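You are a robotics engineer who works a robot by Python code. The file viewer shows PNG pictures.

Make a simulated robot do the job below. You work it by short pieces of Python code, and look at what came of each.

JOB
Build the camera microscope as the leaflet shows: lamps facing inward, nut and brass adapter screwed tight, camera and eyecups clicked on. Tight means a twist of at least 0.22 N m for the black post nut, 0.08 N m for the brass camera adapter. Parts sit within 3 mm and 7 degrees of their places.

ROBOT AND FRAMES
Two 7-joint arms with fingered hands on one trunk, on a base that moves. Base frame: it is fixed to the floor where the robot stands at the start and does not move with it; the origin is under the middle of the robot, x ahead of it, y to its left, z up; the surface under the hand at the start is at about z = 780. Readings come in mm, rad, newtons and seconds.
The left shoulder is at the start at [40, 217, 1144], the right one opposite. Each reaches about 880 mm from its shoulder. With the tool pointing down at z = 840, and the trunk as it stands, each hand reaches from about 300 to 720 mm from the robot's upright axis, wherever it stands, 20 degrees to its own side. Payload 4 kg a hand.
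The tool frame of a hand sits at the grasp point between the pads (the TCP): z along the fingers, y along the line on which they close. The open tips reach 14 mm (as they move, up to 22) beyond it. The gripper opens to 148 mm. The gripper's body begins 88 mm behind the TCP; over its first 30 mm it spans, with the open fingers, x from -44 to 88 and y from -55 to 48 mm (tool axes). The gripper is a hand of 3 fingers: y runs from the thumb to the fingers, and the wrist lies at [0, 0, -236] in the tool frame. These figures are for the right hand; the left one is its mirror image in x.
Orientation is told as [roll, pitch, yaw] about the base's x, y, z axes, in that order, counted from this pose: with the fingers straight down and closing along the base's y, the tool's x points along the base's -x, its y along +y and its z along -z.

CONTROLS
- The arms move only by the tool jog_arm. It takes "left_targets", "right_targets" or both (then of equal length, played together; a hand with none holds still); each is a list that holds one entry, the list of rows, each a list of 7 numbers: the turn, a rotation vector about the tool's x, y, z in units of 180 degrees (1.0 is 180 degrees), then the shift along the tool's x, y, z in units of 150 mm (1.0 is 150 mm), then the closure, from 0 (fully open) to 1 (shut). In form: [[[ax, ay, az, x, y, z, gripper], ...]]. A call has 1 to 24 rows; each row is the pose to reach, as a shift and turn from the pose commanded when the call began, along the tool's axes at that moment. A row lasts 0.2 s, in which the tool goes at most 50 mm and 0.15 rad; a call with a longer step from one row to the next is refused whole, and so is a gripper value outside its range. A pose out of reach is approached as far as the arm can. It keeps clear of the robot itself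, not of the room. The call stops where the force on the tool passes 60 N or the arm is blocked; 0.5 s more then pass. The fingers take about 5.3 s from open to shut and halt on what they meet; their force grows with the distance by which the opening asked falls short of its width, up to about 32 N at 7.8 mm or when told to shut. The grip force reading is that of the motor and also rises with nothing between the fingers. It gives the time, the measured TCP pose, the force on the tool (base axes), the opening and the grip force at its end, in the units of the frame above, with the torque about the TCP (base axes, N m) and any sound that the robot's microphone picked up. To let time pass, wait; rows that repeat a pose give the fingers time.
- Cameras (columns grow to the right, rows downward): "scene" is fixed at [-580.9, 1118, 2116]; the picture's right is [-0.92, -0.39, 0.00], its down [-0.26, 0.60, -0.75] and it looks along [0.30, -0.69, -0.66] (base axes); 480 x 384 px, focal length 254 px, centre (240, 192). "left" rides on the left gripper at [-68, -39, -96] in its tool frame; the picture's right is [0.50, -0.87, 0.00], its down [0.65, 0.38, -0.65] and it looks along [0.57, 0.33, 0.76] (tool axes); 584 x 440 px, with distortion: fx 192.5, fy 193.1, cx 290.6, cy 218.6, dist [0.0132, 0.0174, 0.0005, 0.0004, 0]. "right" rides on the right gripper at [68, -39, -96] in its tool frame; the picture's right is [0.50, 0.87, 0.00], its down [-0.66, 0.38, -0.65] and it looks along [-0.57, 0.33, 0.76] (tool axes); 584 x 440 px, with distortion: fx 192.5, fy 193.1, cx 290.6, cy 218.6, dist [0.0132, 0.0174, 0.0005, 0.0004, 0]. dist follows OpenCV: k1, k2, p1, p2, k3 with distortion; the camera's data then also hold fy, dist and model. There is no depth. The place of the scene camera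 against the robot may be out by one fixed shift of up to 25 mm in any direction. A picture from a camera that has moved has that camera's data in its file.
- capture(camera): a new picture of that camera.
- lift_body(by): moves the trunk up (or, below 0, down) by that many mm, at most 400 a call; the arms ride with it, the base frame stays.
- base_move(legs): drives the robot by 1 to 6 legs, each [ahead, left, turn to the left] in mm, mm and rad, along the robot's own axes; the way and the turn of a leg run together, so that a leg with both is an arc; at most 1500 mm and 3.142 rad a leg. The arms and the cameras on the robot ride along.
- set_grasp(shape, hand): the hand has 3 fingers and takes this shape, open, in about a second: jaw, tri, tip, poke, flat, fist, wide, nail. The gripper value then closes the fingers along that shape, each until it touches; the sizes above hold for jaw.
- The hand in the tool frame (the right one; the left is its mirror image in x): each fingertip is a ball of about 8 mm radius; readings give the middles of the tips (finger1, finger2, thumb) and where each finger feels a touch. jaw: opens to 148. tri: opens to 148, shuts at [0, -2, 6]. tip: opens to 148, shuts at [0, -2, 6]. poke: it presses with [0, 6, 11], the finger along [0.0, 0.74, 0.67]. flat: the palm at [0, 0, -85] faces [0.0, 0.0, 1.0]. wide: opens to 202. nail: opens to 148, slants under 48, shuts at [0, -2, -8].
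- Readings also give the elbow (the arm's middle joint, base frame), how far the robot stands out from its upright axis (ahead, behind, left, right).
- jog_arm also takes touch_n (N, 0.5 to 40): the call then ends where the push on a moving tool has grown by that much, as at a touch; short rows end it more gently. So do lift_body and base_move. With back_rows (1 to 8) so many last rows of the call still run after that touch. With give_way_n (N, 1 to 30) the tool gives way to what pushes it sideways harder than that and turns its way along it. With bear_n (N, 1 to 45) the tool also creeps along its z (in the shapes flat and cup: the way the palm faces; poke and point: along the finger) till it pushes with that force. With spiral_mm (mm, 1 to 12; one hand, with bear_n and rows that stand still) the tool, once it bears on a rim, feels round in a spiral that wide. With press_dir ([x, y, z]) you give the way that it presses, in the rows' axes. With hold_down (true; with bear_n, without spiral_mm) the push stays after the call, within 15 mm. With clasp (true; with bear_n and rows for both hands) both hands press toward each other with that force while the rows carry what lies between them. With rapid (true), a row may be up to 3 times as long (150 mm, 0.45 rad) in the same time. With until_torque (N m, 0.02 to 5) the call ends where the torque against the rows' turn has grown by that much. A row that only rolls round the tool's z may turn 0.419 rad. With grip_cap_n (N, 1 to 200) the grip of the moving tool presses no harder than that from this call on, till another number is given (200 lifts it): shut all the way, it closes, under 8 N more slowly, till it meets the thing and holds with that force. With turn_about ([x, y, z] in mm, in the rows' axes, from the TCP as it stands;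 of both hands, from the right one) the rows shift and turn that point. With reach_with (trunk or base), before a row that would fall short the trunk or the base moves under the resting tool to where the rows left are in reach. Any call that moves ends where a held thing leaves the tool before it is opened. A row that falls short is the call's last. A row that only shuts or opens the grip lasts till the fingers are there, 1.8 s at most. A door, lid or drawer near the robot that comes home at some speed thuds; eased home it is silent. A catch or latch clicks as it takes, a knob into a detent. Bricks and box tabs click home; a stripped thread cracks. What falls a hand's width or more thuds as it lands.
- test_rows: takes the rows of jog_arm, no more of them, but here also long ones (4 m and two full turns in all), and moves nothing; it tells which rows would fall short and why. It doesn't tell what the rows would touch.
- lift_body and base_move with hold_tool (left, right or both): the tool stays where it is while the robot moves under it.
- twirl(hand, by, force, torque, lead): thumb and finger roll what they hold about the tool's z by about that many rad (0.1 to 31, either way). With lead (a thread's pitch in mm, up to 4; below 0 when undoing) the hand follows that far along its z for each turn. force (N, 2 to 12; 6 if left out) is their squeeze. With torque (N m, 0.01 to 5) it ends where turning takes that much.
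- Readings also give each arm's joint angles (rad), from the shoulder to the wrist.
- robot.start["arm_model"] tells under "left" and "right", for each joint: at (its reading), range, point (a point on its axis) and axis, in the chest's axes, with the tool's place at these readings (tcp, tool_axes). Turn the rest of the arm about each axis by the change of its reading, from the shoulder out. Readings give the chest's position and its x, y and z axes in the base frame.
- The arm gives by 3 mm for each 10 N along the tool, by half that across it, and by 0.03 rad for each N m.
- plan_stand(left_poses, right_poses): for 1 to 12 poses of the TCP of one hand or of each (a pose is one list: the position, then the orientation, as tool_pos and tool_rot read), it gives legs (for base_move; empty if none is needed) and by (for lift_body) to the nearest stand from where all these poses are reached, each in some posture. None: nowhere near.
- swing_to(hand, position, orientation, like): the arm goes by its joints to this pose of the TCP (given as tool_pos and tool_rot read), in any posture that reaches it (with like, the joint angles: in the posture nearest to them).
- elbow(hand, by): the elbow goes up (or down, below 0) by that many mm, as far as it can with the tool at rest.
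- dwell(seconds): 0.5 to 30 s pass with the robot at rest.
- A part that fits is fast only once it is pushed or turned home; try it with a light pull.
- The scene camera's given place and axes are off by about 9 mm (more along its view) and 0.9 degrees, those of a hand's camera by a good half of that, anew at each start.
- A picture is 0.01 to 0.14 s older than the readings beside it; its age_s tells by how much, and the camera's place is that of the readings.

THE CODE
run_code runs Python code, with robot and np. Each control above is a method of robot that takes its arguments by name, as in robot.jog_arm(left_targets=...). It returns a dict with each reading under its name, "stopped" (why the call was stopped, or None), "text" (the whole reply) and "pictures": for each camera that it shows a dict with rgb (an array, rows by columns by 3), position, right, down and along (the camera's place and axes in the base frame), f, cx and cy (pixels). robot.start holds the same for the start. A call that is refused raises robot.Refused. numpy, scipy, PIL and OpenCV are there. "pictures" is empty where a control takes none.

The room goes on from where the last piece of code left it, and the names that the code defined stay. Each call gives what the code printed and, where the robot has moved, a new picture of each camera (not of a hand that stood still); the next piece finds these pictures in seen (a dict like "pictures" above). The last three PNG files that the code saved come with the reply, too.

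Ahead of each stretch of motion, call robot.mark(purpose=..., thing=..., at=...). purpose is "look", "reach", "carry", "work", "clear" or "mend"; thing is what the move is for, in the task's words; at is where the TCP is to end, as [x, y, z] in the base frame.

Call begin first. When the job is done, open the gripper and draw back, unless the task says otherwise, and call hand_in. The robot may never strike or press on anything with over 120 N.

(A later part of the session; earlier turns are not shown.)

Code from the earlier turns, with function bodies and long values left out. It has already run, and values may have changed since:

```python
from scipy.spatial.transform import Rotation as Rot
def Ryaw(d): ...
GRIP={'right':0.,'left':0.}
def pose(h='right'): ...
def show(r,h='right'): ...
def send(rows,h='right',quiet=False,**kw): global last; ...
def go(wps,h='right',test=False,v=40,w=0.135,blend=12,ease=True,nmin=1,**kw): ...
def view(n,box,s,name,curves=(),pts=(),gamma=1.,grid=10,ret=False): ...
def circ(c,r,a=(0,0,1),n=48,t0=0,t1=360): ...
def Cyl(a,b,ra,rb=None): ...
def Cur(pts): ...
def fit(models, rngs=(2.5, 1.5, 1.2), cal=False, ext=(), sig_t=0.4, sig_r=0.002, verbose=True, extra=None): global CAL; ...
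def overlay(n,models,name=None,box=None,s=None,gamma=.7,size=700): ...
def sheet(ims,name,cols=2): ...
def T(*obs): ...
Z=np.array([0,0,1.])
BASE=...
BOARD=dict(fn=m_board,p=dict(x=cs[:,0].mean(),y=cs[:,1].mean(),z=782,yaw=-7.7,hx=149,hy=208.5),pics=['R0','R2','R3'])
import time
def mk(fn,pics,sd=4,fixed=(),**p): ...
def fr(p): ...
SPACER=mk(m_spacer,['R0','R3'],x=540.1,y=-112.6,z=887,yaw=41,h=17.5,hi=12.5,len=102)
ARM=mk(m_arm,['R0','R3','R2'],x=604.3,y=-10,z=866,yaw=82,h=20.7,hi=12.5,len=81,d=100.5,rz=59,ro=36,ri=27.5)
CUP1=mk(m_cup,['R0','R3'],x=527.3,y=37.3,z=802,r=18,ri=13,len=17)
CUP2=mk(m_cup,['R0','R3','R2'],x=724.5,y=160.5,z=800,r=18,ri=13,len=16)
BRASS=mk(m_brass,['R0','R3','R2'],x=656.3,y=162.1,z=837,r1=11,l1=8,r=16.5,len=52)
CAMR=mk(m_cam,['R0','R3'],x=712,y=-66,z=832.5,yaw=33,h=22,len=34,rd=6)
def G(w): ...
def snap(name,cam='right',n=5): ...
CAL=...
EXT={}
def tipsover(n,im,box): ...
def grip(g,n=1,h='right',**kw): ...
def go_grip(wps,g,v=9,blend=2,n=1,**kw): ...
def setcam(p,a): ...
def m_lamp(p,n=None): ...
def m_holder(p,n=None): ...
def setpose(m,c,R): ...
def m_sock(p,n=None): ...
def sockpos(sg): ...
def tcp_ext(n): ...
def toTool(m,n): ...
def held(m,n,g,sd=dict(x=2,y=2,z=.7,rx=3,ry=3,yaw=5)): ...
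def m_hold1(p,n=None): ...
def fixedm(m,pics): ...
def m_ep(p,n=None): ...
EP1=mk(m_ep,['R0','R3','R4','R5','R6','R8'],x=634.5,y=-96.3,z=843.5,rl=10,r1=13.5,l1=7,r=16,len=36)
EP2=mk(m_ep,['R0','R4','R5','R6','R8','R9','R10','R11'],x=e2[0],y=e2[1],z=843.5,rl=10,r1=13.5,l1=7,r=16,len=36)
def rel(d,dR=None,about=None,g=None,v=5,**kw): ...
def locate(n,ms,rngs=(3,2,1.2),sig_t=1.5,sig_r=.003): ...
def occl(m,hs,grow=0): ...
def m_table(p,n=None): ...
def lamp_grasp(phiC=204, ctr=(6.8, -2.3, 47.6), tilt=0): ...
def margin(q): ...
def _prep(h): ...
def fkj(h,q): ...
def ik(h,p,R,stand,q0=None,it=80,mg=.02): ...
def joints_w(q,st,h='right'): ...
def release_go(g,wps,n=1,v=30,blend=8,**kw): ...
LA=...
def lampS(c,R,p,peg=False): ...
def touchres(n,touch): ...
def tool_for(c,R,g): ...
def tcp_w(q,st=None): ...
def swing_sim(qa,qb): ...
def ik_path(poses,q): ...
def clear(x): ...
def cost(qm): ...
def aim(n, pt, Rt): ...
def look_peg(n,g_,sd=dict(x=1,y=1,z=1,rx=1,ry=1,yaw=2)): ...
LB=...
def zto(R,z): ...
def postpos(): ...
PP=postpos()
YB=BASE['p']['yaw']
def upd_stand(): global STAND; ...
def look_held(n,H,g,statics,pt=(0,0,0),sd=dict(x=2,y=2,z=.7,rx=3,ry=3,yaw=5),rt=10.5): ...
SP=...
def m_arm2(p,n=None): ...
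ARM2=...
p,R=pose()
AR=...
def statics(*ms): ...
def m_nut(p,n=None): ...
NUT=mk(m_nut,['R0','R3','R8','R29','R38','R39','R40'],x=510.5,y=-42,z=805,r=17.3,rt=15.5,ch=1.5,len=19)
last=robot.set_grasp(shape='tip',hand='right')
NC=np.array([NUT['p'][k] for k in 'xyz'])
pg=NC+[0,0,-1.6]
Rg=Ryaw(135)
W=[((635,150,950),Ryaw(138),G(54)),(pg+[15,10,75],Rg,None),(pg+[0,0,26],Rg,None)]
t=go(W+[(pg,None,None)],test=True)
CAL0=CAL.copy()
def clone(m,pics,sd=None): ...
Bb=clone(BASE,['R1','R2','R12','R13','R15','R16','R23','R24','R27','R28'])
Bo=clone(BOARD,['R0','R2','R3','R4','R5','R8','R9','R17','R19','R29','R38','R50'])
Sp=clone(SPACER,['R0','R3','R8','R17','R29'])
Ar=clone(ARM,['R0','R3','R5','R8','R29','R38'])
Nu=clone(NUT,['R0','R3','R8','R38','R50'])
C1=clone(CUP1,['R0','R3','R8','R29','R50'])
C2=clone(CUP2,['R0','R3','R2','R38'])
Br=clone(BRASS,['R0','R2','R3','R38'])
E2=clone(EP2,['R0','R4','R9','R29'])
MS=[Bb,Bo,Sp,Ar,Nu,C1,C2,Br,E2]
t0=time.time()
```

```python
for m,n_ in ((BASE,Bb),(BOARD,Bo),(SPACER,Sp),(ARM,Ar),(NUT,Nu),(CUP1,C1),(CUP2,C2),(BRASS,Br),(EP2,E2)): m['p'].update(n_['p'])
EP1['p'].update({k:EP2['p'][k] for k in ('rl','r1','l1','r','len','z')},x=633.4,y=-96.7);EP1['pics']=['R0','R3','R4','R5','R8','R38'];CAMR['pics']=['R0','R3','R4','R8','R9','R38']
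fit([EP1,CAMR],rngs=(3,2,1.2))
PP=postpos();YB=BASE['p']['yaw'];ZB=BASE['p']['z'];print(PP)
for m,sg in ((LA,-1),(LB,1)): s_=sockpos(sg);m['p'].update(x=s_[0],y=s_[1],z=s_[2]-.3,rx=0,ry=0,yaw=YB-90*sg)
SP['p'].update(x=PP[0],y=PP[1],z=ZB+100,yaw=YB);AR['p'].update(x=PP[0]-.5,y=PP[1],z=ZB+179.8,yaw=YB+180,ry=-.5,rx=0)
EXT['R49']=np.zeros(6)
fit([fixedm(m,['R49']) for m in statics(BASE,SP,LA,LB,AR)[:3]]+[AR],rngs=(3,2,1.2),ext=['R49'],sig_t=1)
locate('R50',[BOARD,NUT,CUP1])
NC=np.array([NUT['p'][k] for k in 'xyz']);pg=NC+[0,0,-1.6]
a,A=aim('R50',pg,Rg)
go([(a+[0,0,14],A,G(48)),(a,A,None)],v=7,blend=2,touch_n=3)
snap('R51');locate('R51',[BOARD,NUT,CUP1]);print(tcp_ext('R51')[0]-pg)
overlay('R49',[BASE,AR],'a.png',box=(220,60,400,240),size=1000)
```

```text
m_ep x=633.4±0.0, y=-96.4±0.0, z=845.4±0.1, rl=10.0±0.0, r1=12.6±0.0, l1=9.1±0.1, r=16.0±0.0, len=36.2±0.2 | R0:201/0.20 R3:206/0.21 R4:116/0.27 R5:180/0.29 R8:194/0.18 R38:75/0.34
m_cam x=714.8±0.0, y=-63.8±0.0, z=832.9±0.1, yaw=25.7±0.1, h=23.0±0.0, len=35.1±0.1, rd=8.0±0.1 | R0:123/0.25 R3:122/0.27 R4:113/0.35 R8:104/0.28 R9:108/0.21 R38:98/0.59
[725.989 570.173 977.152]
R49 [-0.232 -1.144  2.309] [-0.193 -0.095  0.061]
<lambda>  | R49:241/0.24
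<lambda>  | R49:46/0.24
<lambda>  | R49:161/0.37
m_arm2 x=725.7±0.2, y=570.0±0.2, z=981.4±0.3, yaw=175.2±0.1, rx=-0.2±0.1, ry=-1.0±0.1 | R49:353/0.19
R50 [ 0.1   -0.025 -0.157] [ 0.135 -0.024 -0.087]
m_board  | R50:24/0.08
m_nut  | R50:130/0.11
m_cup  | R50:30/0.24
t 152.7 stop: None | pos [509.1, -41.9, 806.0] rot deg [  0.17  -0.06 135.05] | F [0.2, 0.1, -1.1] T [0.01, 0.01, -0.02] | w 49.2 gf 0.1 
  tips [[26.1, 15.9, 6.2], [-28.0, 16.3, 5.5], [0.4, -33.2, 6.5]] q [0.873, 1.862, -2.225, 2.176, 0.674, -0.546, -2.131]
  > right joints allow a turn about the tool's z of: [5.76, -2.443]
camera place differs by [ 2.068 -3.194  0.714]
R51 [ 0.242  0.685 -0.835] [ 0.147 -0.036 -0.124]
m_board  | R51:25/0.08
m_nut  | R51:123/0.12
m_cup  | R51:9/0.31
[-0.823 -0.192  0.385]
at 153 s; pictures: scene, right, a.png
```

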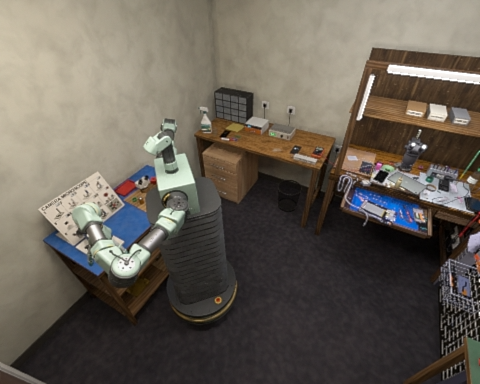

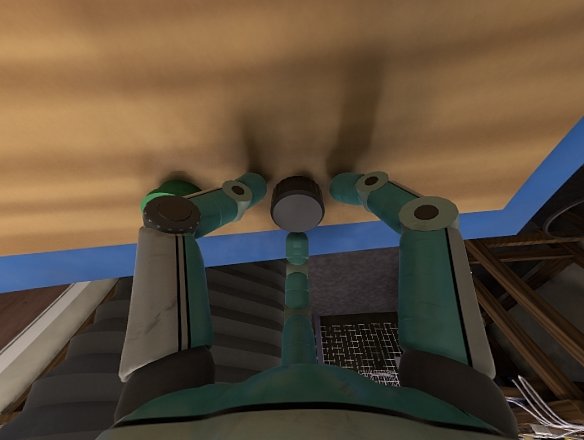

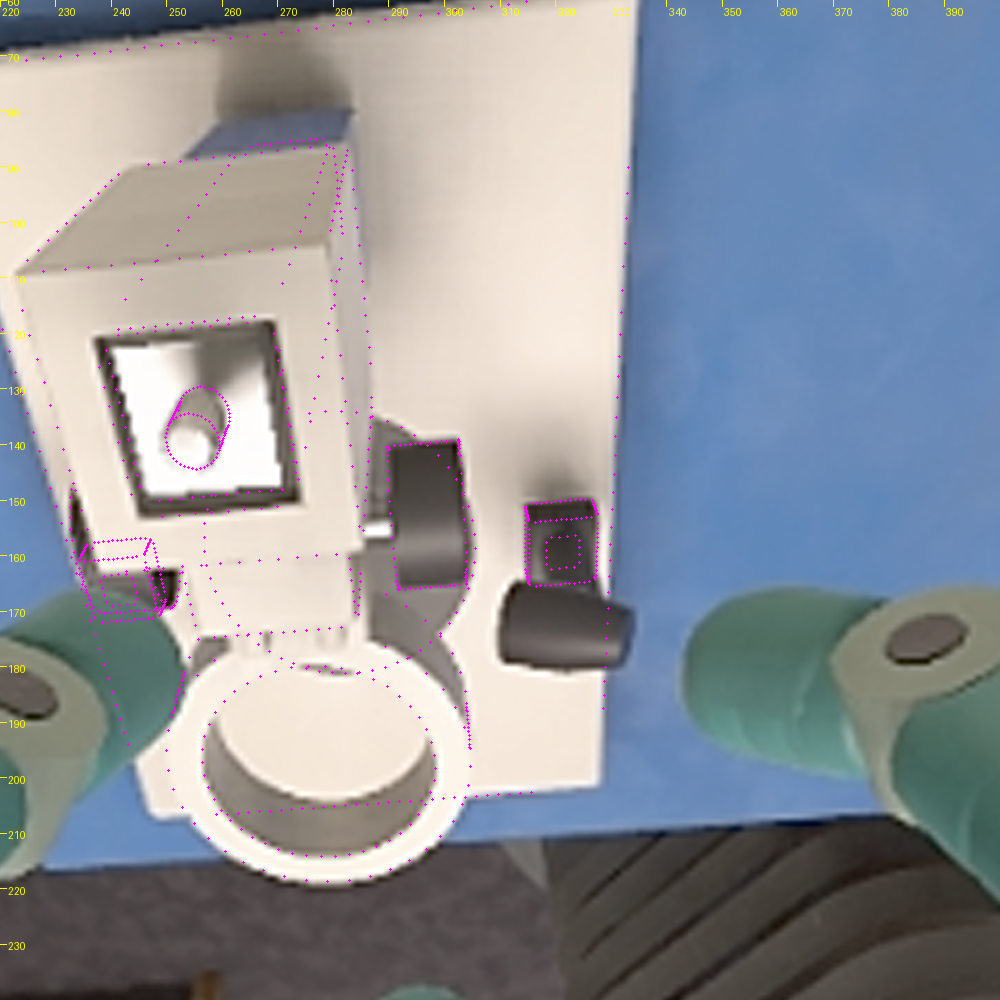

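```python
AR['p'].update(z=979.5);AR['sd'].pop('z');fit([fixedm(m,['R49']) for m in statics(BASE,SP,LA,LB,AR)[:3]]+[AR],rngs=(3,2,1.2),ext=['R49'],sig_t=1)
p,R=pose()
go_grip([(p+[.6,.1,0],R,None)],1,n=2,v=2,grip_cap_n=8)
snap('R52');locate('R52',[BOARD,CUP1],sig_t=.7)
H=dict(fn=m_nut,p=dict(NUT['p'],rx=0,ry=0,yaw=0),pics=['R52'],sd=dict(x=3,y=3,z=1));fit([H],rngs=(4,3,2,1.2));g=toTool(H,'R52');print(g[0])
SDR=dict(x=2,y=2,z=.5,rx=2,ry=2)
robot.mark(purpose="carry",thing="black post nut",at=[726,570,1005])
p,R=pose();r=go([(p+[0,0,14],R,None)],v=6)
g0=g;H,g,b=look_held('R53',H,g,[BOARD,CUP1],(0,0,-20),sd=SDR)
pt,Rt=PP+[0,0,11.8+20-1.6+9],Ryaw(195)
p,R=pose()
W=[(p+[10,5,60],R,None),((635,150,960),Ryaw(150),None),(pt+[-10,-50,25],Rt,None),(pt,None,None)]
t=go(W,test=True)
if 'every row' in t['text'] and not r['stopped'] and np.linalg.norm(g[0]-g0[0])<2:
    go(W,v=42,blend=18)
    H,g,b=look_held('R54',H,g,[BASE,SP,LA,LB,AR],(0,0,-20),sd=SDR);print(PP+[0,0,11.8]-b)
    sheet([overlay('R54',[BASE,AR,LA,LB],box=(200,60,420,280)),overlay('R54',[H],box=(250,150,350,250))],'a.png')
```

```text
R49 [-1.032 -0.992  0.45 ] [-0.165  0.167  0.273]
<lambda>  | R49:250/0.32
<lambda>  | R49:28/0.51
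<lambda>  | R49:160/0.41
m_arm2 x=724.5±0.1, y=570.2±0.2, yaw=175.4±0.1, rx=-0.2±0.1, ry=-0.7±0.1 | R49:353/0.20
t 154.7 stop: None | pos [509.6, -40.8, 805.9] rot deg [  0.06  -0.06 135.05] | F [0.1, -0.1, 0.2] T [0.0, 0.0, 0.02] | w 33.7 gf 7.9 
  tips [[19.8, 12.0, 5.3], [-19.8, 11.6, 4.7], [-0.5, -22.7, 5.8]] q [0.869, 1.861, -2.22, 2.176, 0.677, -0.546, -2.133]
  > right_mean force: [0.35, 0.2, 0.04]
  > right_touch: [[16.1, 9.6, 4.5], [-15.0, 9.5, 3.9], [0.2, -17.9, 3.8]]
  > right joints allow a turn about the tool's z of: [5.76, -2.443]
camera place differs by [ 1.633 -2.729  1.592]
R52 [ 0.717  0.373 -0.887] [ 0.089  0.035 -0.05 ]
m_board  | R52:21/0.03
m_cup  | R52:30/0.14
m_nut x=510.2±0.2, y=-40.6±0.1, z=807.5±0.3 | R52:60/0.17
[ 0.069  0.231 -2.518]
t 156.2 stop: None | pos [510.3, -40.6, 820.6] rot deg [  0.06  -0.06 135.16] | F [-0.4, 0.2, -0.9] T [0.01, 0.01, 0.02] | w 33.7 gf 8.2 
  tips [[19.8, 12.0, 5.3], [-19.8, 11.6, 4.7], [-0.5, -22.7, 5.8]] q [0.815, 1.899, -2.149, 2.21, 0.726, -0.552, -2.18]
  > right_touch: [[16.0, 7.2, 5.5], [-14.9, 9.8, 4.7], [-0.3, -17.6, 4.5]]
  > right joints allow a turn about the tool's z of: [5.76, -2.618]
camera place differs by [ 3.576 -2.576  0.392]
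R53 [ 0.102 -0.21  -1.08 ] [ 0.056 -0.059 -0.043]
<lambda>  | R53:18/0.01
<lambda>  | R53:48/0.20
m_nut x=510.4±0.2, y=-40.9±0.1, z=822.1±0.2, rx=0.6±0.5, ry=0.2±0.3 | R53:60/0.10
in hand [ 0.071  0.088 -2.63 ] point [510.321 -40.698 802.151]
21 rows: every row is in reach
right fingertips at the last pose, as now bent (base frame): [[749.0, 562.0, 1011.0], [710.0, 552.0, 1011.0], [721.0, 591.0, 1011.0]]
t 161.5 stop: None | pos [728.6, 567.5, 1015.4] rot deg [   0.06    0.34 -165.13] | F [-0.9, -0.5, -0.8] T [0.02, -0.01, -0.02] | w 33.7 gf 7.7 
  tips [[19.8, 12.0, 5.3], [-19.8, 11.6, 4.7], [-0.5, -22.7, 5.8]] q [1.265, 0.391, -0.925, 1.164, 2.019, -2.454, -2.677]
  > right_touch: [[15.4, 9.3, 5.1], [-15.3, 9.0, 3.6], [0.4, -18.1, 3.5]]
  > right joints allow a turn about the tool's z of: [6.283, -0.524]
camera place differs by [ 3.676 -1.757  1.178]
R54 [-1.427 -0.31  -1.202] [-0.014  0.013 -0.149]
<lambda>  | R54:194/0.19
<lambda>  | R54:51/0.44
<lambda>  | R54:37/0.42
<lambda>  | R54:176/0.28
<lambda>  | R54:216/0.28
m_nut x=727.1±0.2, y=567.0±0.1, z=1016.8±0.2, rx=1.0±0.4, ry=0.2±0.4 | R54:55/0.18
in hand [-0.129  0.134 -2.618] point [726.994 567.359 996.818]
[-1.005  2.813 -7.867]
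at 162 s; pictures: scene, right, a.png
```

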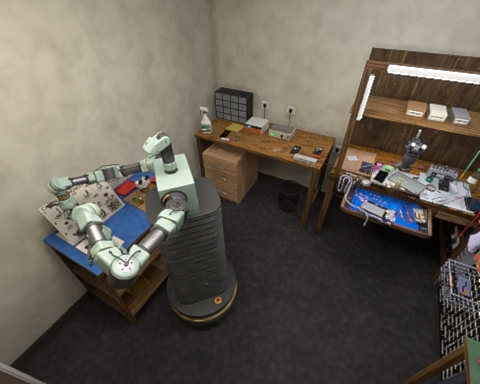

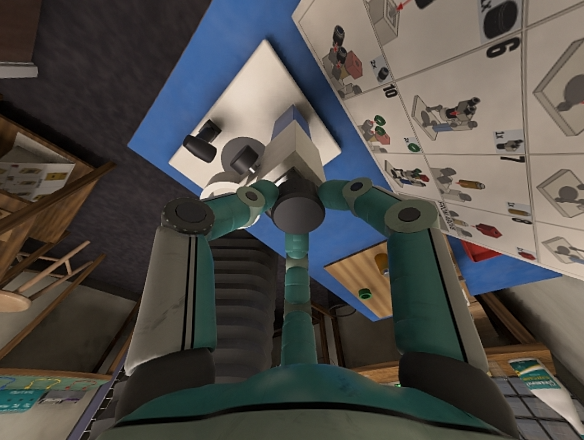

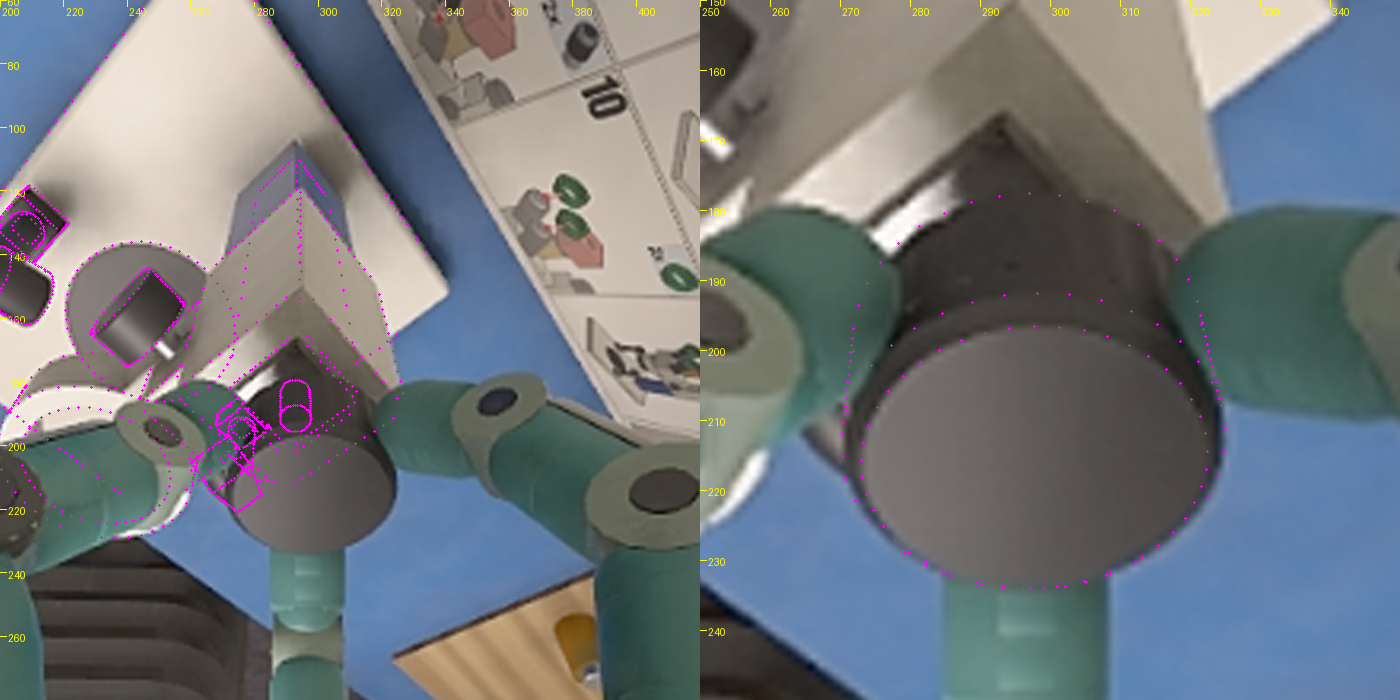

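```python
STUD=np.array([725.3,570.2,PP[2]+11.8])
rel([-1.7,2.8,-5.5],Rot.from_euler('y',-.3,degrees=True).as_matrix(),v=3)
H,g,b=look_held('R55',H,g,[BASE,SP,LA,LB,AR],(0,0,-20),sd=SDR);d=STUD-b;print(d)
p,R=pose();d[2]=0
r=go([(p+d+[0,0,-1],R,None),(p+d+[0,0,-14],R,None)],v=1.6,blend=0,touch_n=3)
H,g,b=look_held('R56',H,g,[BASE,SP,LA,LB,AR],(0,0,-20),sd=SDR);d=STUD-b;print(d)
```

```text
t 163.0 stop: None | pos [725.0, 572.0, 1012.6] rot deg [   0.17    0.34 -165.13] | F [-0.2, -0.7, 0.4] T [-0.03, 0.01, 0.01] | w 33.7 gf 7.7 
  tips [[19.8, 12.0, 5.3], [-19.8, 11.6, 4.7], [-0.5, -22.7, 5.8]] q [1.258, 0.38, -0.925, 1.161, 2.004, -2.445, -2.679]
  > right_touch: [[14.8, 8.2, 4.8], [-15.5, 9.5, 3.8], [-1.5, -17.7, 3.4]]
  > right joints allow a turn about the tool's z of: [6.283, -0.524]
camera place differs by [3.527 0.028 0.7  ]
R55 [-1.891 -0.348 -2.406] [ 0.063 -0.007 -0.123]
<lambda>  | R55:197/0.20
<lambda>  | R55:50/0.55
<lambda>  | R55:21/0.41
<lambda>  | R55:175/0.31
<lambda>  | R55:206/0.28
m_nut x=722.9±0.1, y=571.5±0.2, z=1012.8±0.3, rx=1.2±0.5, ry=-0.0±0.4 | R55:54/0.18
in hand [-0.229  0.134 -2.64 ] point [722.906 571.886 992.837]
[ 2.394 -1.686 -3.885]
t 165.6 stop: stopped in row 10 (right hand): the force on the tool changed by as much as was asked; the commanded pose now lies on the row's line, as far along as the tool got | pos [726.9, 570.0, 1001.1] rot deg [   0.29    0.29 -165.18] | F [-2.2, -0.2, -3.0] T [-0.04, 0.06, 0.0] | w 33.4 gf 8.1 
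  tips [[18.8, 11.8, 5.1], [-21.1, 10.3, 4.5], [-0.5, -22.7, 5.8]] q [1.239, 0.377, -0.911, 1.15, 1.97, -2.428, -2.709]
  > right_touch: [[15.0, 7.9, 3.3], [-16.4, 9.2, 5.6], [-0.9, -17.5, 3.0]]
  > right joints allow a turn about the tool's z of: [6.283, -0.349]
  > stopped in row 10 (right hand): the force on the tool changed by as much as was asked; the commanded pose now lies on the row's line, as far along as the tool got
camera place differs by [ 3.027 -0.82   0.853]
R56 [-1.509  0.067 -0.374] [ 0.021 -0.012 -0.007]
<lambda>  | R56:199/0.20
<lambda>  | R56:55/0.66
<lambda>  | R56:49/0.31
<lambda>  | R56:176/0.27
<lambda>  | R56:182/0.25
m_nut x=725.0±0.2, y=570.3±0.2, z=1003.4±0.3, rx=0.9±0.5, ry=0.3±0.4 | R56:52/0.16
in hand [-0.324 -0.368 -2.69 ] point [724.868 570.648 983.415]
[ 0.432 -0.448  5.537]
at 166 s; pictures: scene, right
```

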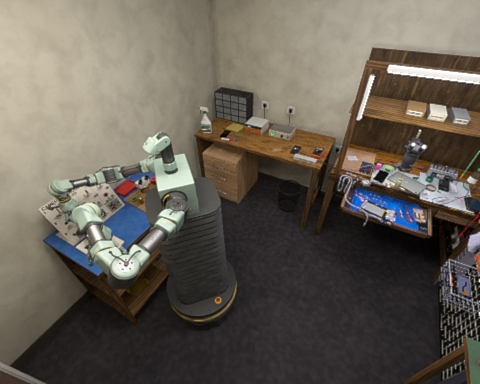

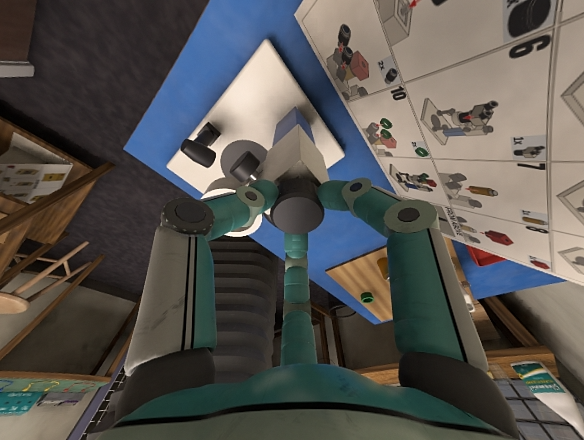

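```python
def roll_rows(ang,g,shift=(0,0,0),step=.4,lead=0):
    R=pose()[1];s=R.T@np.array(shift,float);sg=np.sign(ang);A=[.14];
    while A[-1]<abs(ang)-1e-6: A.append(min(abs(ang),A[-1]+step))
    A[0]=min(A[0],abs(ang))
    return [[0,0,float(sg*a/np.pi),float(s[0]/150),float(s[1]/150),float((s[2]+lead*sg*a/(2*np.pi))/150),g] for a in A]
robot.mark(purpose="work",thing="black post nut",at=[726,570,998])
r=send(roll_rows(5.3,1,(-.5,0,0)),bear_n=3,until_torque=.2)
H,g,b=look_held('R57',H,g,[BASE,SP,LA,LB,AR],(0,0,-20),sd=SDR);d=STUD-b;print(d)
```

```text
t 169.4 stop: None | pos [726.4, 569.7, 999.1] rot deg [   0.52    0.   -109.03] | F [-1.3, 1.0, 2.7] T [0.03, -0.03, 0.04] | w 34.0 gf 7.7 
  tips [[20.8, 11.1, 4.7], [-19.8, 10.7, 5.1], [0.3, -23.9, 5.0]] q [1.625, 0.463, -1.777, 1.152, 2.203, -1.709, 2.285]
  > right_touch: [[15.0, 7.8, 5.0], [-14.4, 7.6, 3.9], [-0.6, -17.6, 4.9]]
  > right joints allow a turn about the tool's z of: [1.047, -5.585]
R57 [-0.634  0.881  0.995] [-0.176 -0.144  0.138]
<lambda>  | R57:178/0.30
<lambda>  | R57:36/0.56
<lambda>  | R57:52/0.66
<lambda>  | R57:123/0.47
<lambda>  | R57:277/0.16
m_nut x=724.9±0.1, y=570.6±0.2, z=1002.9±0.2, rx=0.1±0.4, ry=0.1±0.7 | R57:50/0.15
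in hand [-0.286 -0.749 -2.859] point [724.883 570.617 982.945]
[ 0.417 -0.417  6.006]
at 169 s; pictures: scene, right
```

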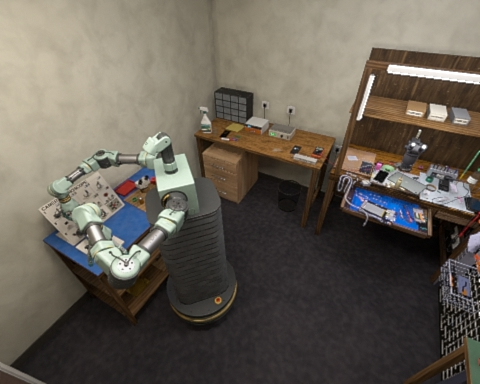

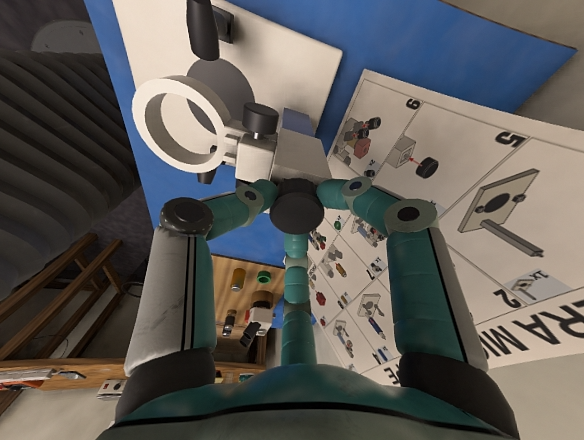

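```python
last=robot.twirl(hand='right',by=22,force=8,torque=.12,lead=1.25);show(last)
```

```text
t 216.2 stop: the twist at the wrist rose to the torque asked for | pos [724.5, 568.7, 995.3] rot deg [-0.46 -0.52 36.61] | F [0.6, -0.1, -0.4] T [-0.03, 0.02, 0.01] | w 47.8 gf 0.0 
  tips [[27.2, 15.3, 6.3], [-27.4, 16.5, 5.9], [0.5, -31.3, 5.4]] q [1.398, 0.461, -1.312, 1.171, 2.035, -2.056, -0.089]
  > right_mean force: [-0.61, -0.38, -0.84]
  > fingers rolled: 11.048
  > strokes: 6
  > stopped: the twist at the wrist rose to the torque asked for
at 216 s; pictures: scene, right
```

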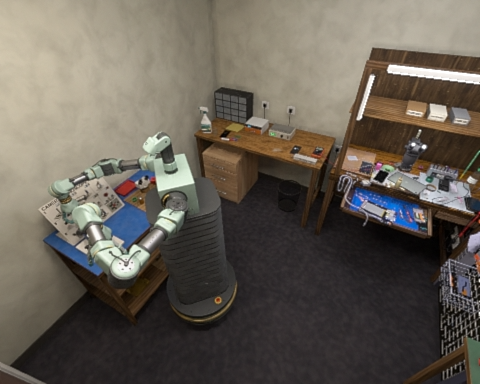

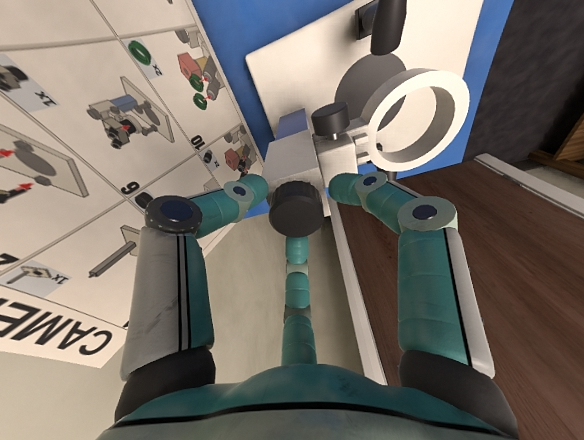

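```python
GRIP['right']=G(47.8)
snap('R58');NU=dict(fn=m_nut,p=dict(NUT['p'],rx=0,ry=0,yaw=0,x=725,y=570.4,z=1000),pics=['R58'],sd=dict(x=1,y=1,z=2))
locate('R58',statics(BASE,SP,LA,LB,AR,NU)[:5]);fit([NU],rngs=(3,2,1.2));print(toTool(NU,'R58')[0])
overlay('R58',[AR,NU],'a.png',box=(230,100,390,260),size=1000)
```

```text
camera place differs by [ 0.024 -2.851  0.075]
R58 [-0.847  1.032  0.253] [ 0.266 -0.1    0.315]
<lambda>  | R58:163/0.26
<lambda>  | R58:44/0.62
<lambda>  | R58:106/0.43
<lambda>  | R58:27/0.57
<lambda>  | R58:275/0.19
m_nut x=724.9±0.1, y=570.0±0.1, z=1000.4±0.2 | R58:102/0.19
[-1.275 -0.559 -4.871]
at 216 s; pictures: a.png
```

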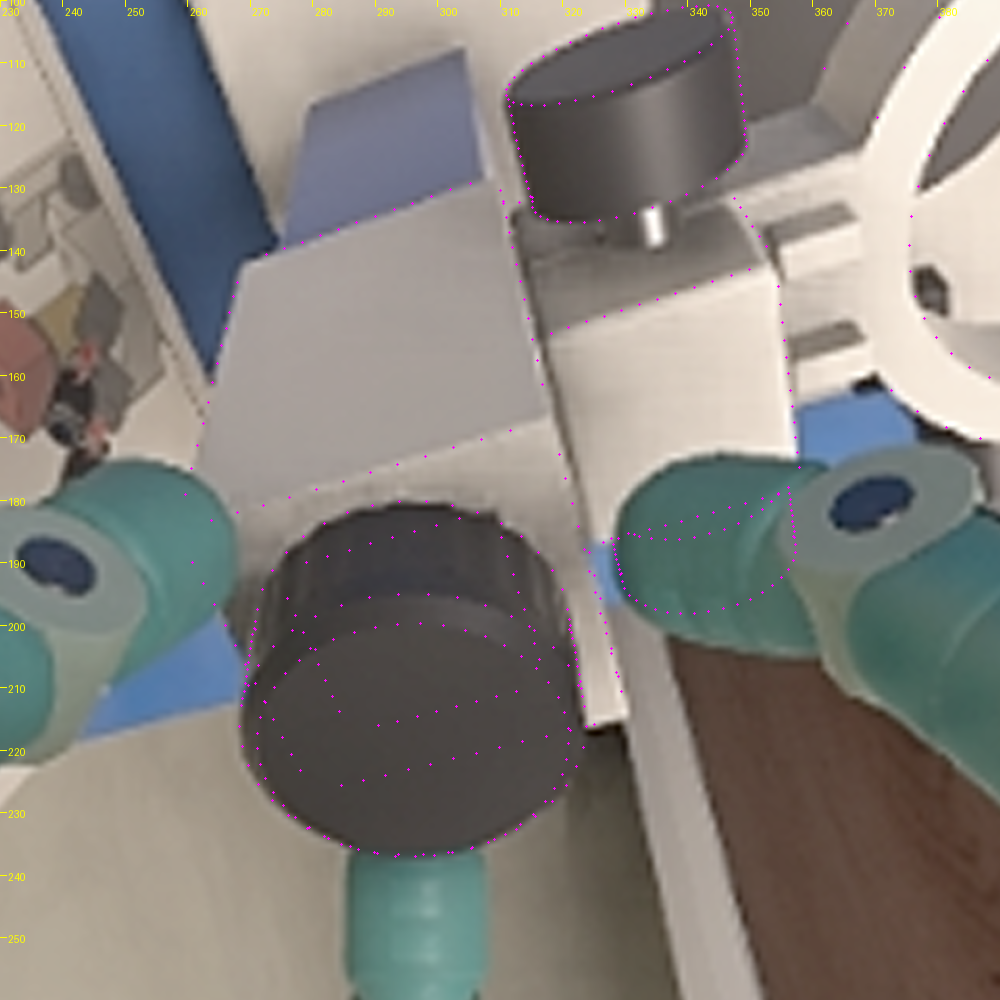

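```python
p,R=pose();Rn=Ryaw(36.6)
go_grip([(p+[1.2,.3,2.2],Rn,None)],1,n=2,v=3,grip_cap_n=22)
def tighten(ang,tq,step=.04,**kw):
    n=min(24,int(np.ceil(ang/step)));return send([[0,0,(i+1)*step/np.pi,0,0,0,1] for i in range(n)],until_torque=tq,**kw)
r=tighten(.96,.31)
```

```text
t 218.5 stop: None | pos [725.7, 570.2, 995.2] rot deg [ 0.06  0.06 36.61] | F [-0.1, -0.6, 0.1] T [-0.03, -0.06, -0.04] | w 33.7 gf 16.0 
  tips [[20.3, 12.4, 5.2], [-19.6, 12.2, 4.9], [0.5, -22.8, 4.6]] q [1.398, 0.457, -1.306, 1.152, 2.042, -2.056, -0.101]
  > right_mean force: [-0.07, 0.2, 0.09]
  > right_touch: [[16.5, 8.2, 5.1], [-15.6, 10.3, 5.4], [-1.5, -18.1, 5.4]]
  > right joints allow a turn about the tool's z of: [3.665, -3.142]
t 224.3 stop: None | pos [726.4, 569.2, 994.8] rot deg [ -0.06  -0.11 -18.05] | F [1.0, 0.5, -1.8] T [0.02, 0.03, 0.06] | w 33.2 gf 22.1 
  tips [[18.8, 11.8, 4.8], [-19.6, 12.2, 4.9], [0.1, -22.2, 5.3]] q [1.471, 0.473, -1.464, 1.161, 2.087, -1.934, 0.808]
  > right_touch: [[15.3, 9.6, 4.6], [-14.9, 10.7, 3.8], [-0.4, -18.1, 5.0]]
  > right joints allow a turn about the tool's z of: [2.618, -4.189]
at 224 s; pictures: scene, right
```

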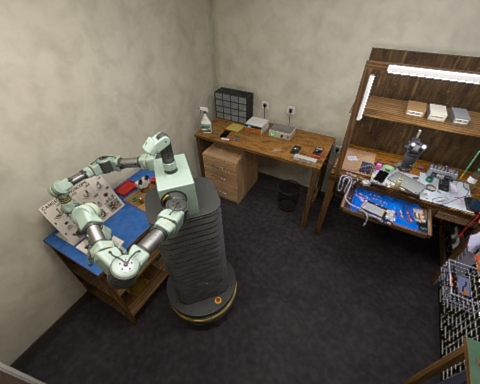

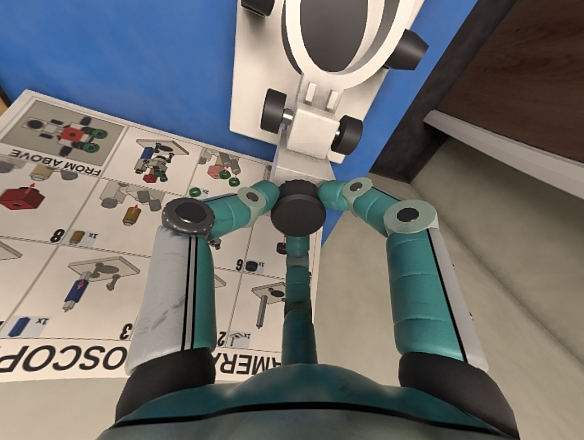

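```python
r=tighten(2.2,.25,step=.1)
H,g,b=look_held('R59',NU,(np.array([0,0,-4.]),toTool(NU,'R58')[1]),[BASE,SP,LA,LB,AR],(0,0,-20),sd=dict(x=1,y=1,z=2))
```

```text
t 229.3 stop: None | pos [726.1, 569.1, 994.8] rot deg [   0.06   -0.17 -144.04] | F [-1.7, -1.4, -4.8] T [-0.01, 0.02, 0.03] | w 33.0 gf 22.1 
  tips [[19.7, 11.0, 5.0], [-19.1, 11.4, 5.1], [-0.2, -23.3, 5.0]] q [1.651, 0.457, -1.845, 1.157, 2.231, -1.653, 2.869]
  > right_touch: [[16.4, 8.1, 5.2], [-14.1, 9.9, 5.0], [-1.4, -18.1, 5.1]]
  > right joints allow a turn about the tool's z of: [0.175, -6.283]
camera place differs by [ 3.328 -1.082  1.852]
R59 [-1.389  0.184 -0.017] [ 0.133 -0.292 -0.131]
<lambda>  | R59:207/0.21
<lambda>  | R59:46/0.50
<lambda>  | R59:12/0.65
<lambda>  | R59:174/0.34
<lambda>  | R59:220/0.25
m_nut x=724.6±0.1, y=569.7±0.2, z=999.6±0.3 | R59:57/0.18
in hand [ 0.207 -0.424 -4.783] point [724.956 569.813 979.568]
at 229 s; pictures: scene, right
```

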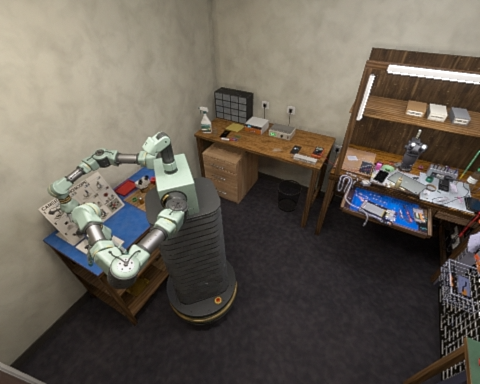

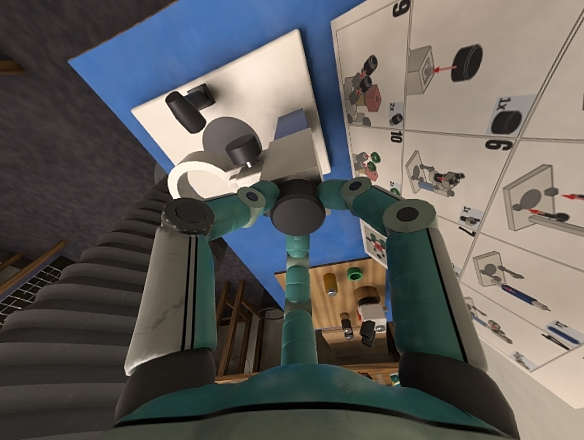

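```python
def regrip(back,w,shift,cap):
    rows=[[0,0,0,0,0,0,G(w)]]+roll_rows(-back,G(w),shift,step=.41);rows+=[rows[-1][:6]+[1]]*2
    return send(rows,grip_cap_n=cap)
regrip(5.5,43,(-.3,0,2.2),22)
r=send(roll_rows(4.7,1,step=.2,lead=1.25),until_torque=.16)
```

```text
t 235.7 stop: None | pos [725.8, 569.5, 999.4] rot deg [ -0.06   0.17 170.8 ] | F [1.7, 2.5, -0.7] T [0.02, -0.03, -0.05] | w 32.4 gf 22.2 
  tips [[19.7, 11.0, 5.0], [-20.6, 10.4, 4.8], [0.5, -21.8, 4.8]] q [1.248, 0.393, -0.949, 1.164, 1.976, -2.386, -2.299]
  > right_mean force: [0.81, 1.85, -0.12]
  > right_touch: [[15.5, 9.0, 4.4], [-15.6, 9.1, 4.3], [-0.5, -18.3, 5.1]]
  > right joints allow a turn about the tool's z of: [5.934, -0.873]
t 242.0 stop: None | pos [725.8, 570.1, 998.1] rot deg [ -0.06  -0.11 -98.32] | F [-0.4, 0.9, 1.5] T [0.03, -0.01, 0.01] | w 32.2 gf 15.3 
  tips [[20.2, 12.6, 5.0], [-20.6, 10.4, 4.8], [0.5, -21.8, 4.8]] q [1.597, 0.468, -1.717, 1.154, 2.187, -1.751, 2.117]
  > right_touch: [[15.2, 10.4, 5.5], [-16.2, 8.9, 4.9], [-0.6, -16.7, 5.2]]
  > right joints allow a turn about the tool's z of: [1.222, -5.585]
at 242 s; pictures: scene, right
```

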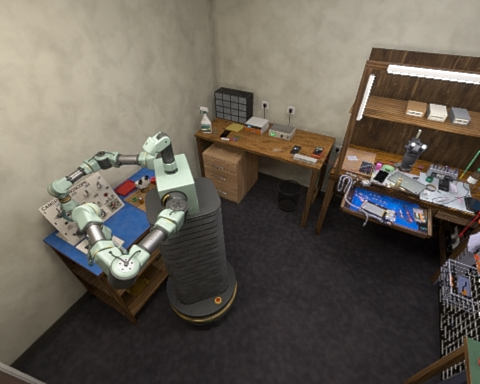

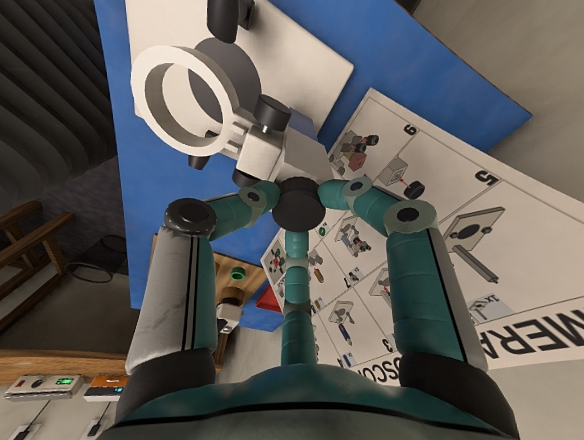

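```python
H,g,b=look_held('R60',H,(np.array([0,0,-1.]),g[1]),[BASE,SP,LA,LB,AR],(0,0,-20),sd=dict(x=1,y=1,z=2))
def nutz(n,z0):
    A_=clone(AR,[n],{});N_=dict(fn=m_nut,p=dict(NUT['p'],rx=0,ry=0,yaw=0,x=724.9,y=570.2,z=z0),pics=[n],sd=dict(x=.3,y=.3,z=3))
    fit([occl(A_,[N_]),N_],rngs=(3,2,1.2),ext=[n],sig_t=2,verbose=False);print(n,{k:round(N_['p'][k],2) for k in 'xyz'},tcp_ext(n)[0]);return N_
for n,z0 in (('R56',1003.4),('R57',1002.6),('R58',1000.3),('R59',999.6),('R60',998.8)): N_=nutz(n,z0)
sheet([view('R57',(255,150,345,240),7.7,None,gamma=.6,ret=True),view('R60',(255,150,345,240),7.7,None,gamma=.6,ret=True),overlay('R60',[AR,N_],box=(255,150,345,240))],'a.png')
```

```text
camera place differs by [ 2.914  1.027 -0.601]
R60 [-1.52   0.285  1.22 ] [ 0.063 -0.222  0.266]
<lambda>  | R60:120/0.40
<lambda>  | R60:33/0.27
<lambda>  | R60:68/0.71
<lambda>  | R60:70/0.46
<lambda>  | R60:309/0.21
m_nut x=724.8±0.1, y=570.2±0.2, z=999.5±0.3 | R60:51/0.18
in hand [-0.082  0.502 -0.208] point [724.959 570.464 979.532]
R56 {'x': np.float64(724.85), 'y': np.float64(570.31), 'z': np.float64(1003.39)} [ 725.54   570.26  1001.228]
R57 {'x': np.float64(724.98), 'y': np.float64(570.31), 'z': np.float64(1002.32)} [725.839 570.332 999.48 ]
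R58 {'x': np.float64(724.97), 'y': np.float64(570.41), 'z': np.float64(1000.24)} [723.712 570.134 995.317]
R59 {'x': np.float64(724.95), 'y': np.float64(570.12), 'z': np.float64(999.62)} [724.98  569.633 994.819]
R60 {'x': np.float64(725.0), 'y': np.float64(570.15), 'z': np.float64(998.57)} [724.45  570.269 998.412]
at 242 s; pictures: a.png
```

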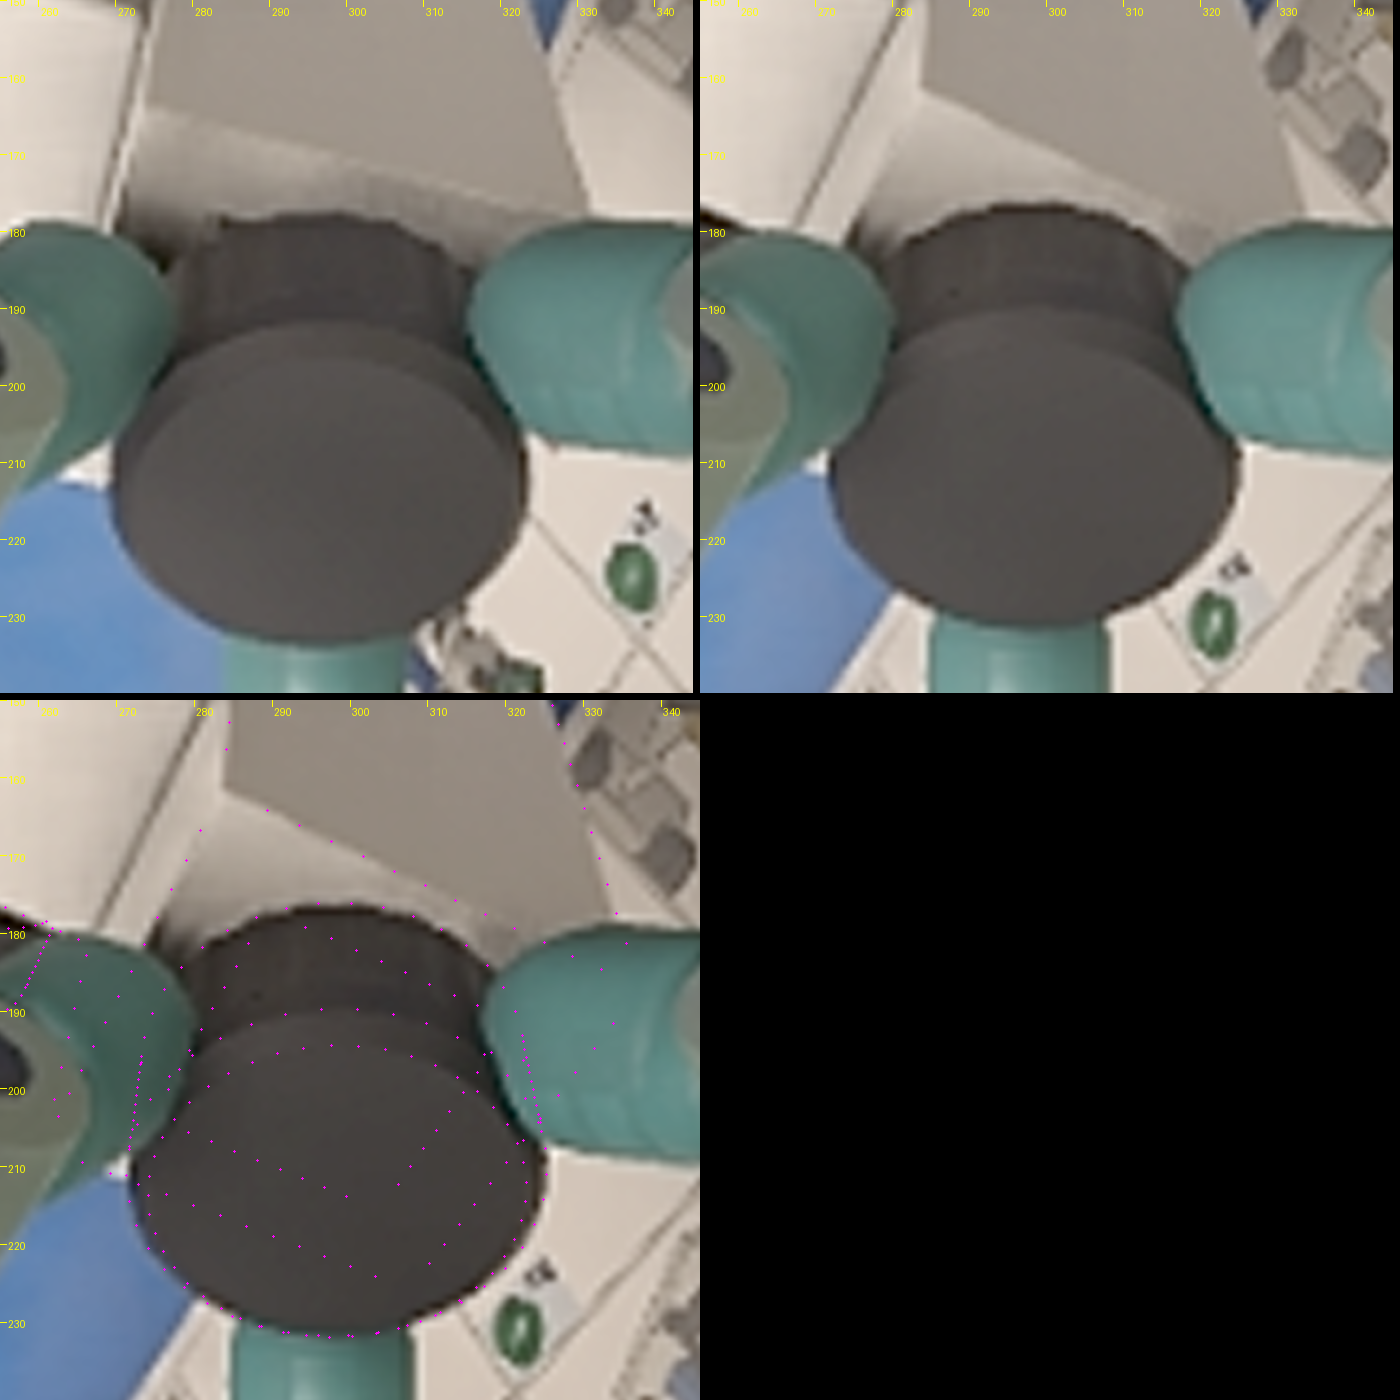

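```python
r=send(roll_rows(1.0,1,step=.1,lead=1.25),until_torque=.16)
if not r['stopped']:
    regrip(5.5,43,(0,0,-2),22)
    r=send(roll_rows(4.7,1,step=.2,lead=1.25),until_torque=.16)
```

```text
t 244.8 stop: None | pos [726.1, 570.6, 998.1] rot deg [   0.11   -0.06 -155.62] | F [-2.8, 1.6, 0.8] T [0.0, -0.05, 0.06] | w 32.1 gf 22.1 
  tips [[20.2, 12.6, 5.0], [-20.6, 10.4, 4.8], [0.5, -21.8, 4.8]] q [1.693, 0.445, -1.925, 1.15, 2.274, -1.6, 3.033]
  > right_touch: [[14.9, 10.6, 4.9], [-16.0, 9.2, 4.8], [0.8, -17.3, 4.8]]
  > right joints allow a turn about the tool's z of: [0.349, -6.283]
t 251.0 stop: None | pos [726.5, 570.6, 995.9] rot deg [ -0.17   0.17 159.45] | F [1.1, -1.2, 0.1] T [-0.05, 0.0, -0.05] | w 31.5 gf 21.6 
  tips [[18.8, 10.1, 5.0], [-20.6, 10.4, 4.8], [0.1, -20.7, 5.2]] q [1.274, 0.41, -1.028, 1.152, 1.969, -2.292, -2.155]
  > right_mean force: [-0.03, -0.86, 0.33]
  > right_touch: [[15.2, 8.5, 4.9], [-15.7, 8.7, 4.8], [-0.9, -17.1, 5.2]]
  > right joints allow a turn about the tool's z of: [5.76, -0.873]
t 253.6 stop: stopped in row 10 (right hand): the torque grew by the amount asked; the commanded pose is now the measured one | pos [725.3, 569.6, 994.5] rot deg [ 0.23  0.11 60.68] | F [1.5, 1.2, -0.3] T [-0.05, 0.03, 0.15] | w 31.0 gf 22.1 
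  tips [[19.8, 10.8, 6.2], [-18.6, 12.9, 5.0], [0.1, -20.7, 5.2]] q [1.395, 0.459, -1.302, 1.152, 2.044, -2.059, -0.522]
  > right_touch: [[16.1, 6.5, 5.0], [-14.8, 9.7, 5.2], [0.5, -16.3, 3.3]]
  > right joints allow a turn about the tool's z of: [4.014, -2.618]
  > stopped in row 10 (right hand): the torque grew by the amount asked; the commanded pose is now the measured one
at 254 s; pictures: scene, right
```

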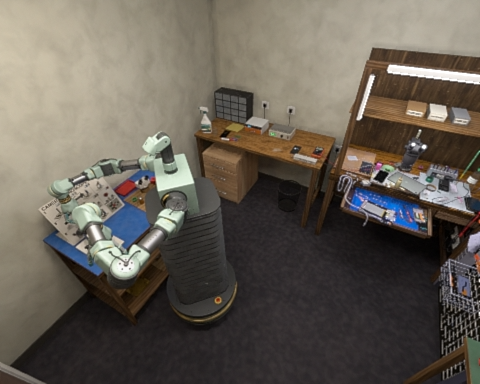

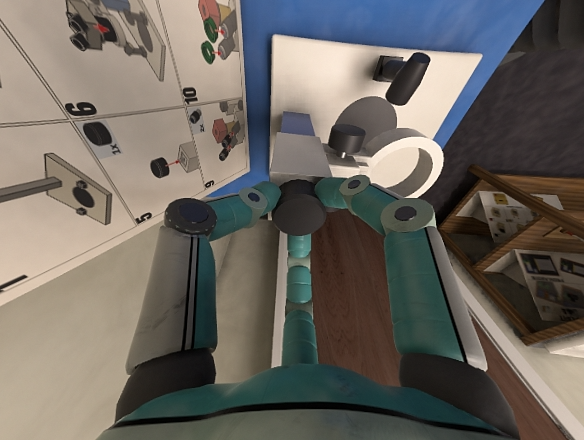

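```python
r=tighten(.72,.17,step=.03)
```

```text
t 254.8 stop: stopped in row 4 (right hand): the torque grew by the amount asked; the commanded pose is now the measured one | pos [725.2, 569.6, 994.4] rot deg [-0.06  0.29 57.81] | F [2.4, 1.1, 0.6] T [-0.01, 0.0, 0.32] | w 31.1 gf 22.2 
  tips [[20.0, 8.9, 4.5], [-18.4, 12.8, 4.6], [0.1, -20.7, 5.2]] q [1.4, 0.457, -1.312, 1.15, 2.047, -2.058, -0.475]
  > right_touch: [[15.9, 7.2, 4.2], [-15.0, 10.3, 4.9], [1.2, -17.0, 4.1]]
  > right joints allow a turn about the tool's z of: [4.014, -2.793]
  > stopped in row 4 (right hand): the torque grew by the amount asked; the commanded pose is now the measured one
at 255 s; pictures: scene
```

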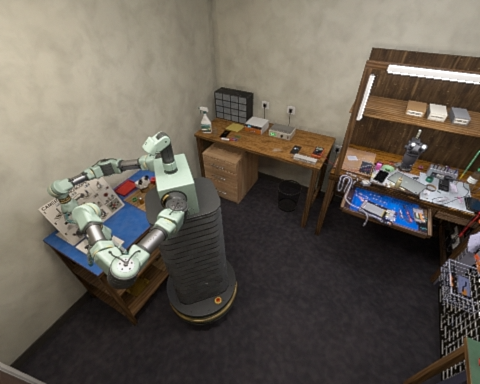

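```python
snap('R61');locate('R61',statics(BASE,SP,LA,LB,AR,NU)[:5]);N_=nutz('R61',998)
print(last['text'])
sheet([view('R61',(235,150,345,260),7,None,gamma=.6,ret=True),tipsover('R61',overlay('R61',[AR,N_],box=(235,150,345,260),size=770),(235,150,345,260))],'a.png')
```

```text
camera place differs by [-1.188 -2.393  0.686]
R61 [-0.327  0.624 -1.118] [ 0.07  -0.086  0.166]
<lambda>  | R61:188/0.20
<lambda>  | R61:33/0.70
<lambda>  | R61:163/0.29
<lambda>  | 
<lambda>  | R61:196/0.30
R61 {'x': np.float64(724.3), 'y': np.float64(570.53), 'z': np.float64(998.21)} [724.612 570.091 994.384]
t: 254.8
left_tool_pos: [224.0, 739.7, 1170.2]
left_tool_rot: [-0.004, 0.001, 0.753]
left_ft_force: [0.4, 0.0, 0.9]
left_torque: [-0.01, 0.0, 0.02]
left_grip_width: 147.9
left_finger_force: 0.0
left_shape: jaw
left_fingertips: [[-71.6, 40.8, 6.0], [71.6, 41.3, 5.8], [0.0, -81.5, 6.6]]
left_joint angles: [1.831, 0.997, -1.354, 2.19, -2.047, 2.313, -1.162]
left_elbow: [-27.3, 840.0, 1326.6]
right_tool_pos: [725.2, 569.6, 994.4]
right_tool_rot: [-0.001, 0.005, 1.009]
right_ft_force: [2.4, 1.1, 0.6]
right_torque: [-0.01, 0.0, 0.32]
right_grip_width: 31.1
right_finger_force: 22.2
right_shape: tip
right_fingertips: [[20.0, 8.9, 4.5], [-18.4, 12.8, 4.6], [0.1, -20.7, 5.2]]
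right_touch: [[15.9, 7.2, 4.2], [-15.0, 10.3, 4.9], [1.2, -17.0, 4.1]]
right_joint angles: [1.4, 0.457, -1.312, 1.15, 2.047, -2.058, -0.475]
right_elbow: [650.5, 295.0, 1216.1]
right joints allow a turn about the tool's z of: [4.014, -2.793]
trunk travel left (down, up): [-433.0, 73.0]
robot x, y, heading: [133.4, 297.5, 0.751]
stands out: [674.0, 276.0, 576.0, 428.0]
chest position: [139.3, 301.2, 1262.4]
chest axes: [[0.7297, 0.6837, -0.0054], [-0.6837, 0.7297, -0.0004], [0.0036, 0.004, 1.0]]
stopped in row 4 (right hand): the torque grew by the amount asked; the commanded pose is now the measured one
at 255 s; pictures: a.png
```

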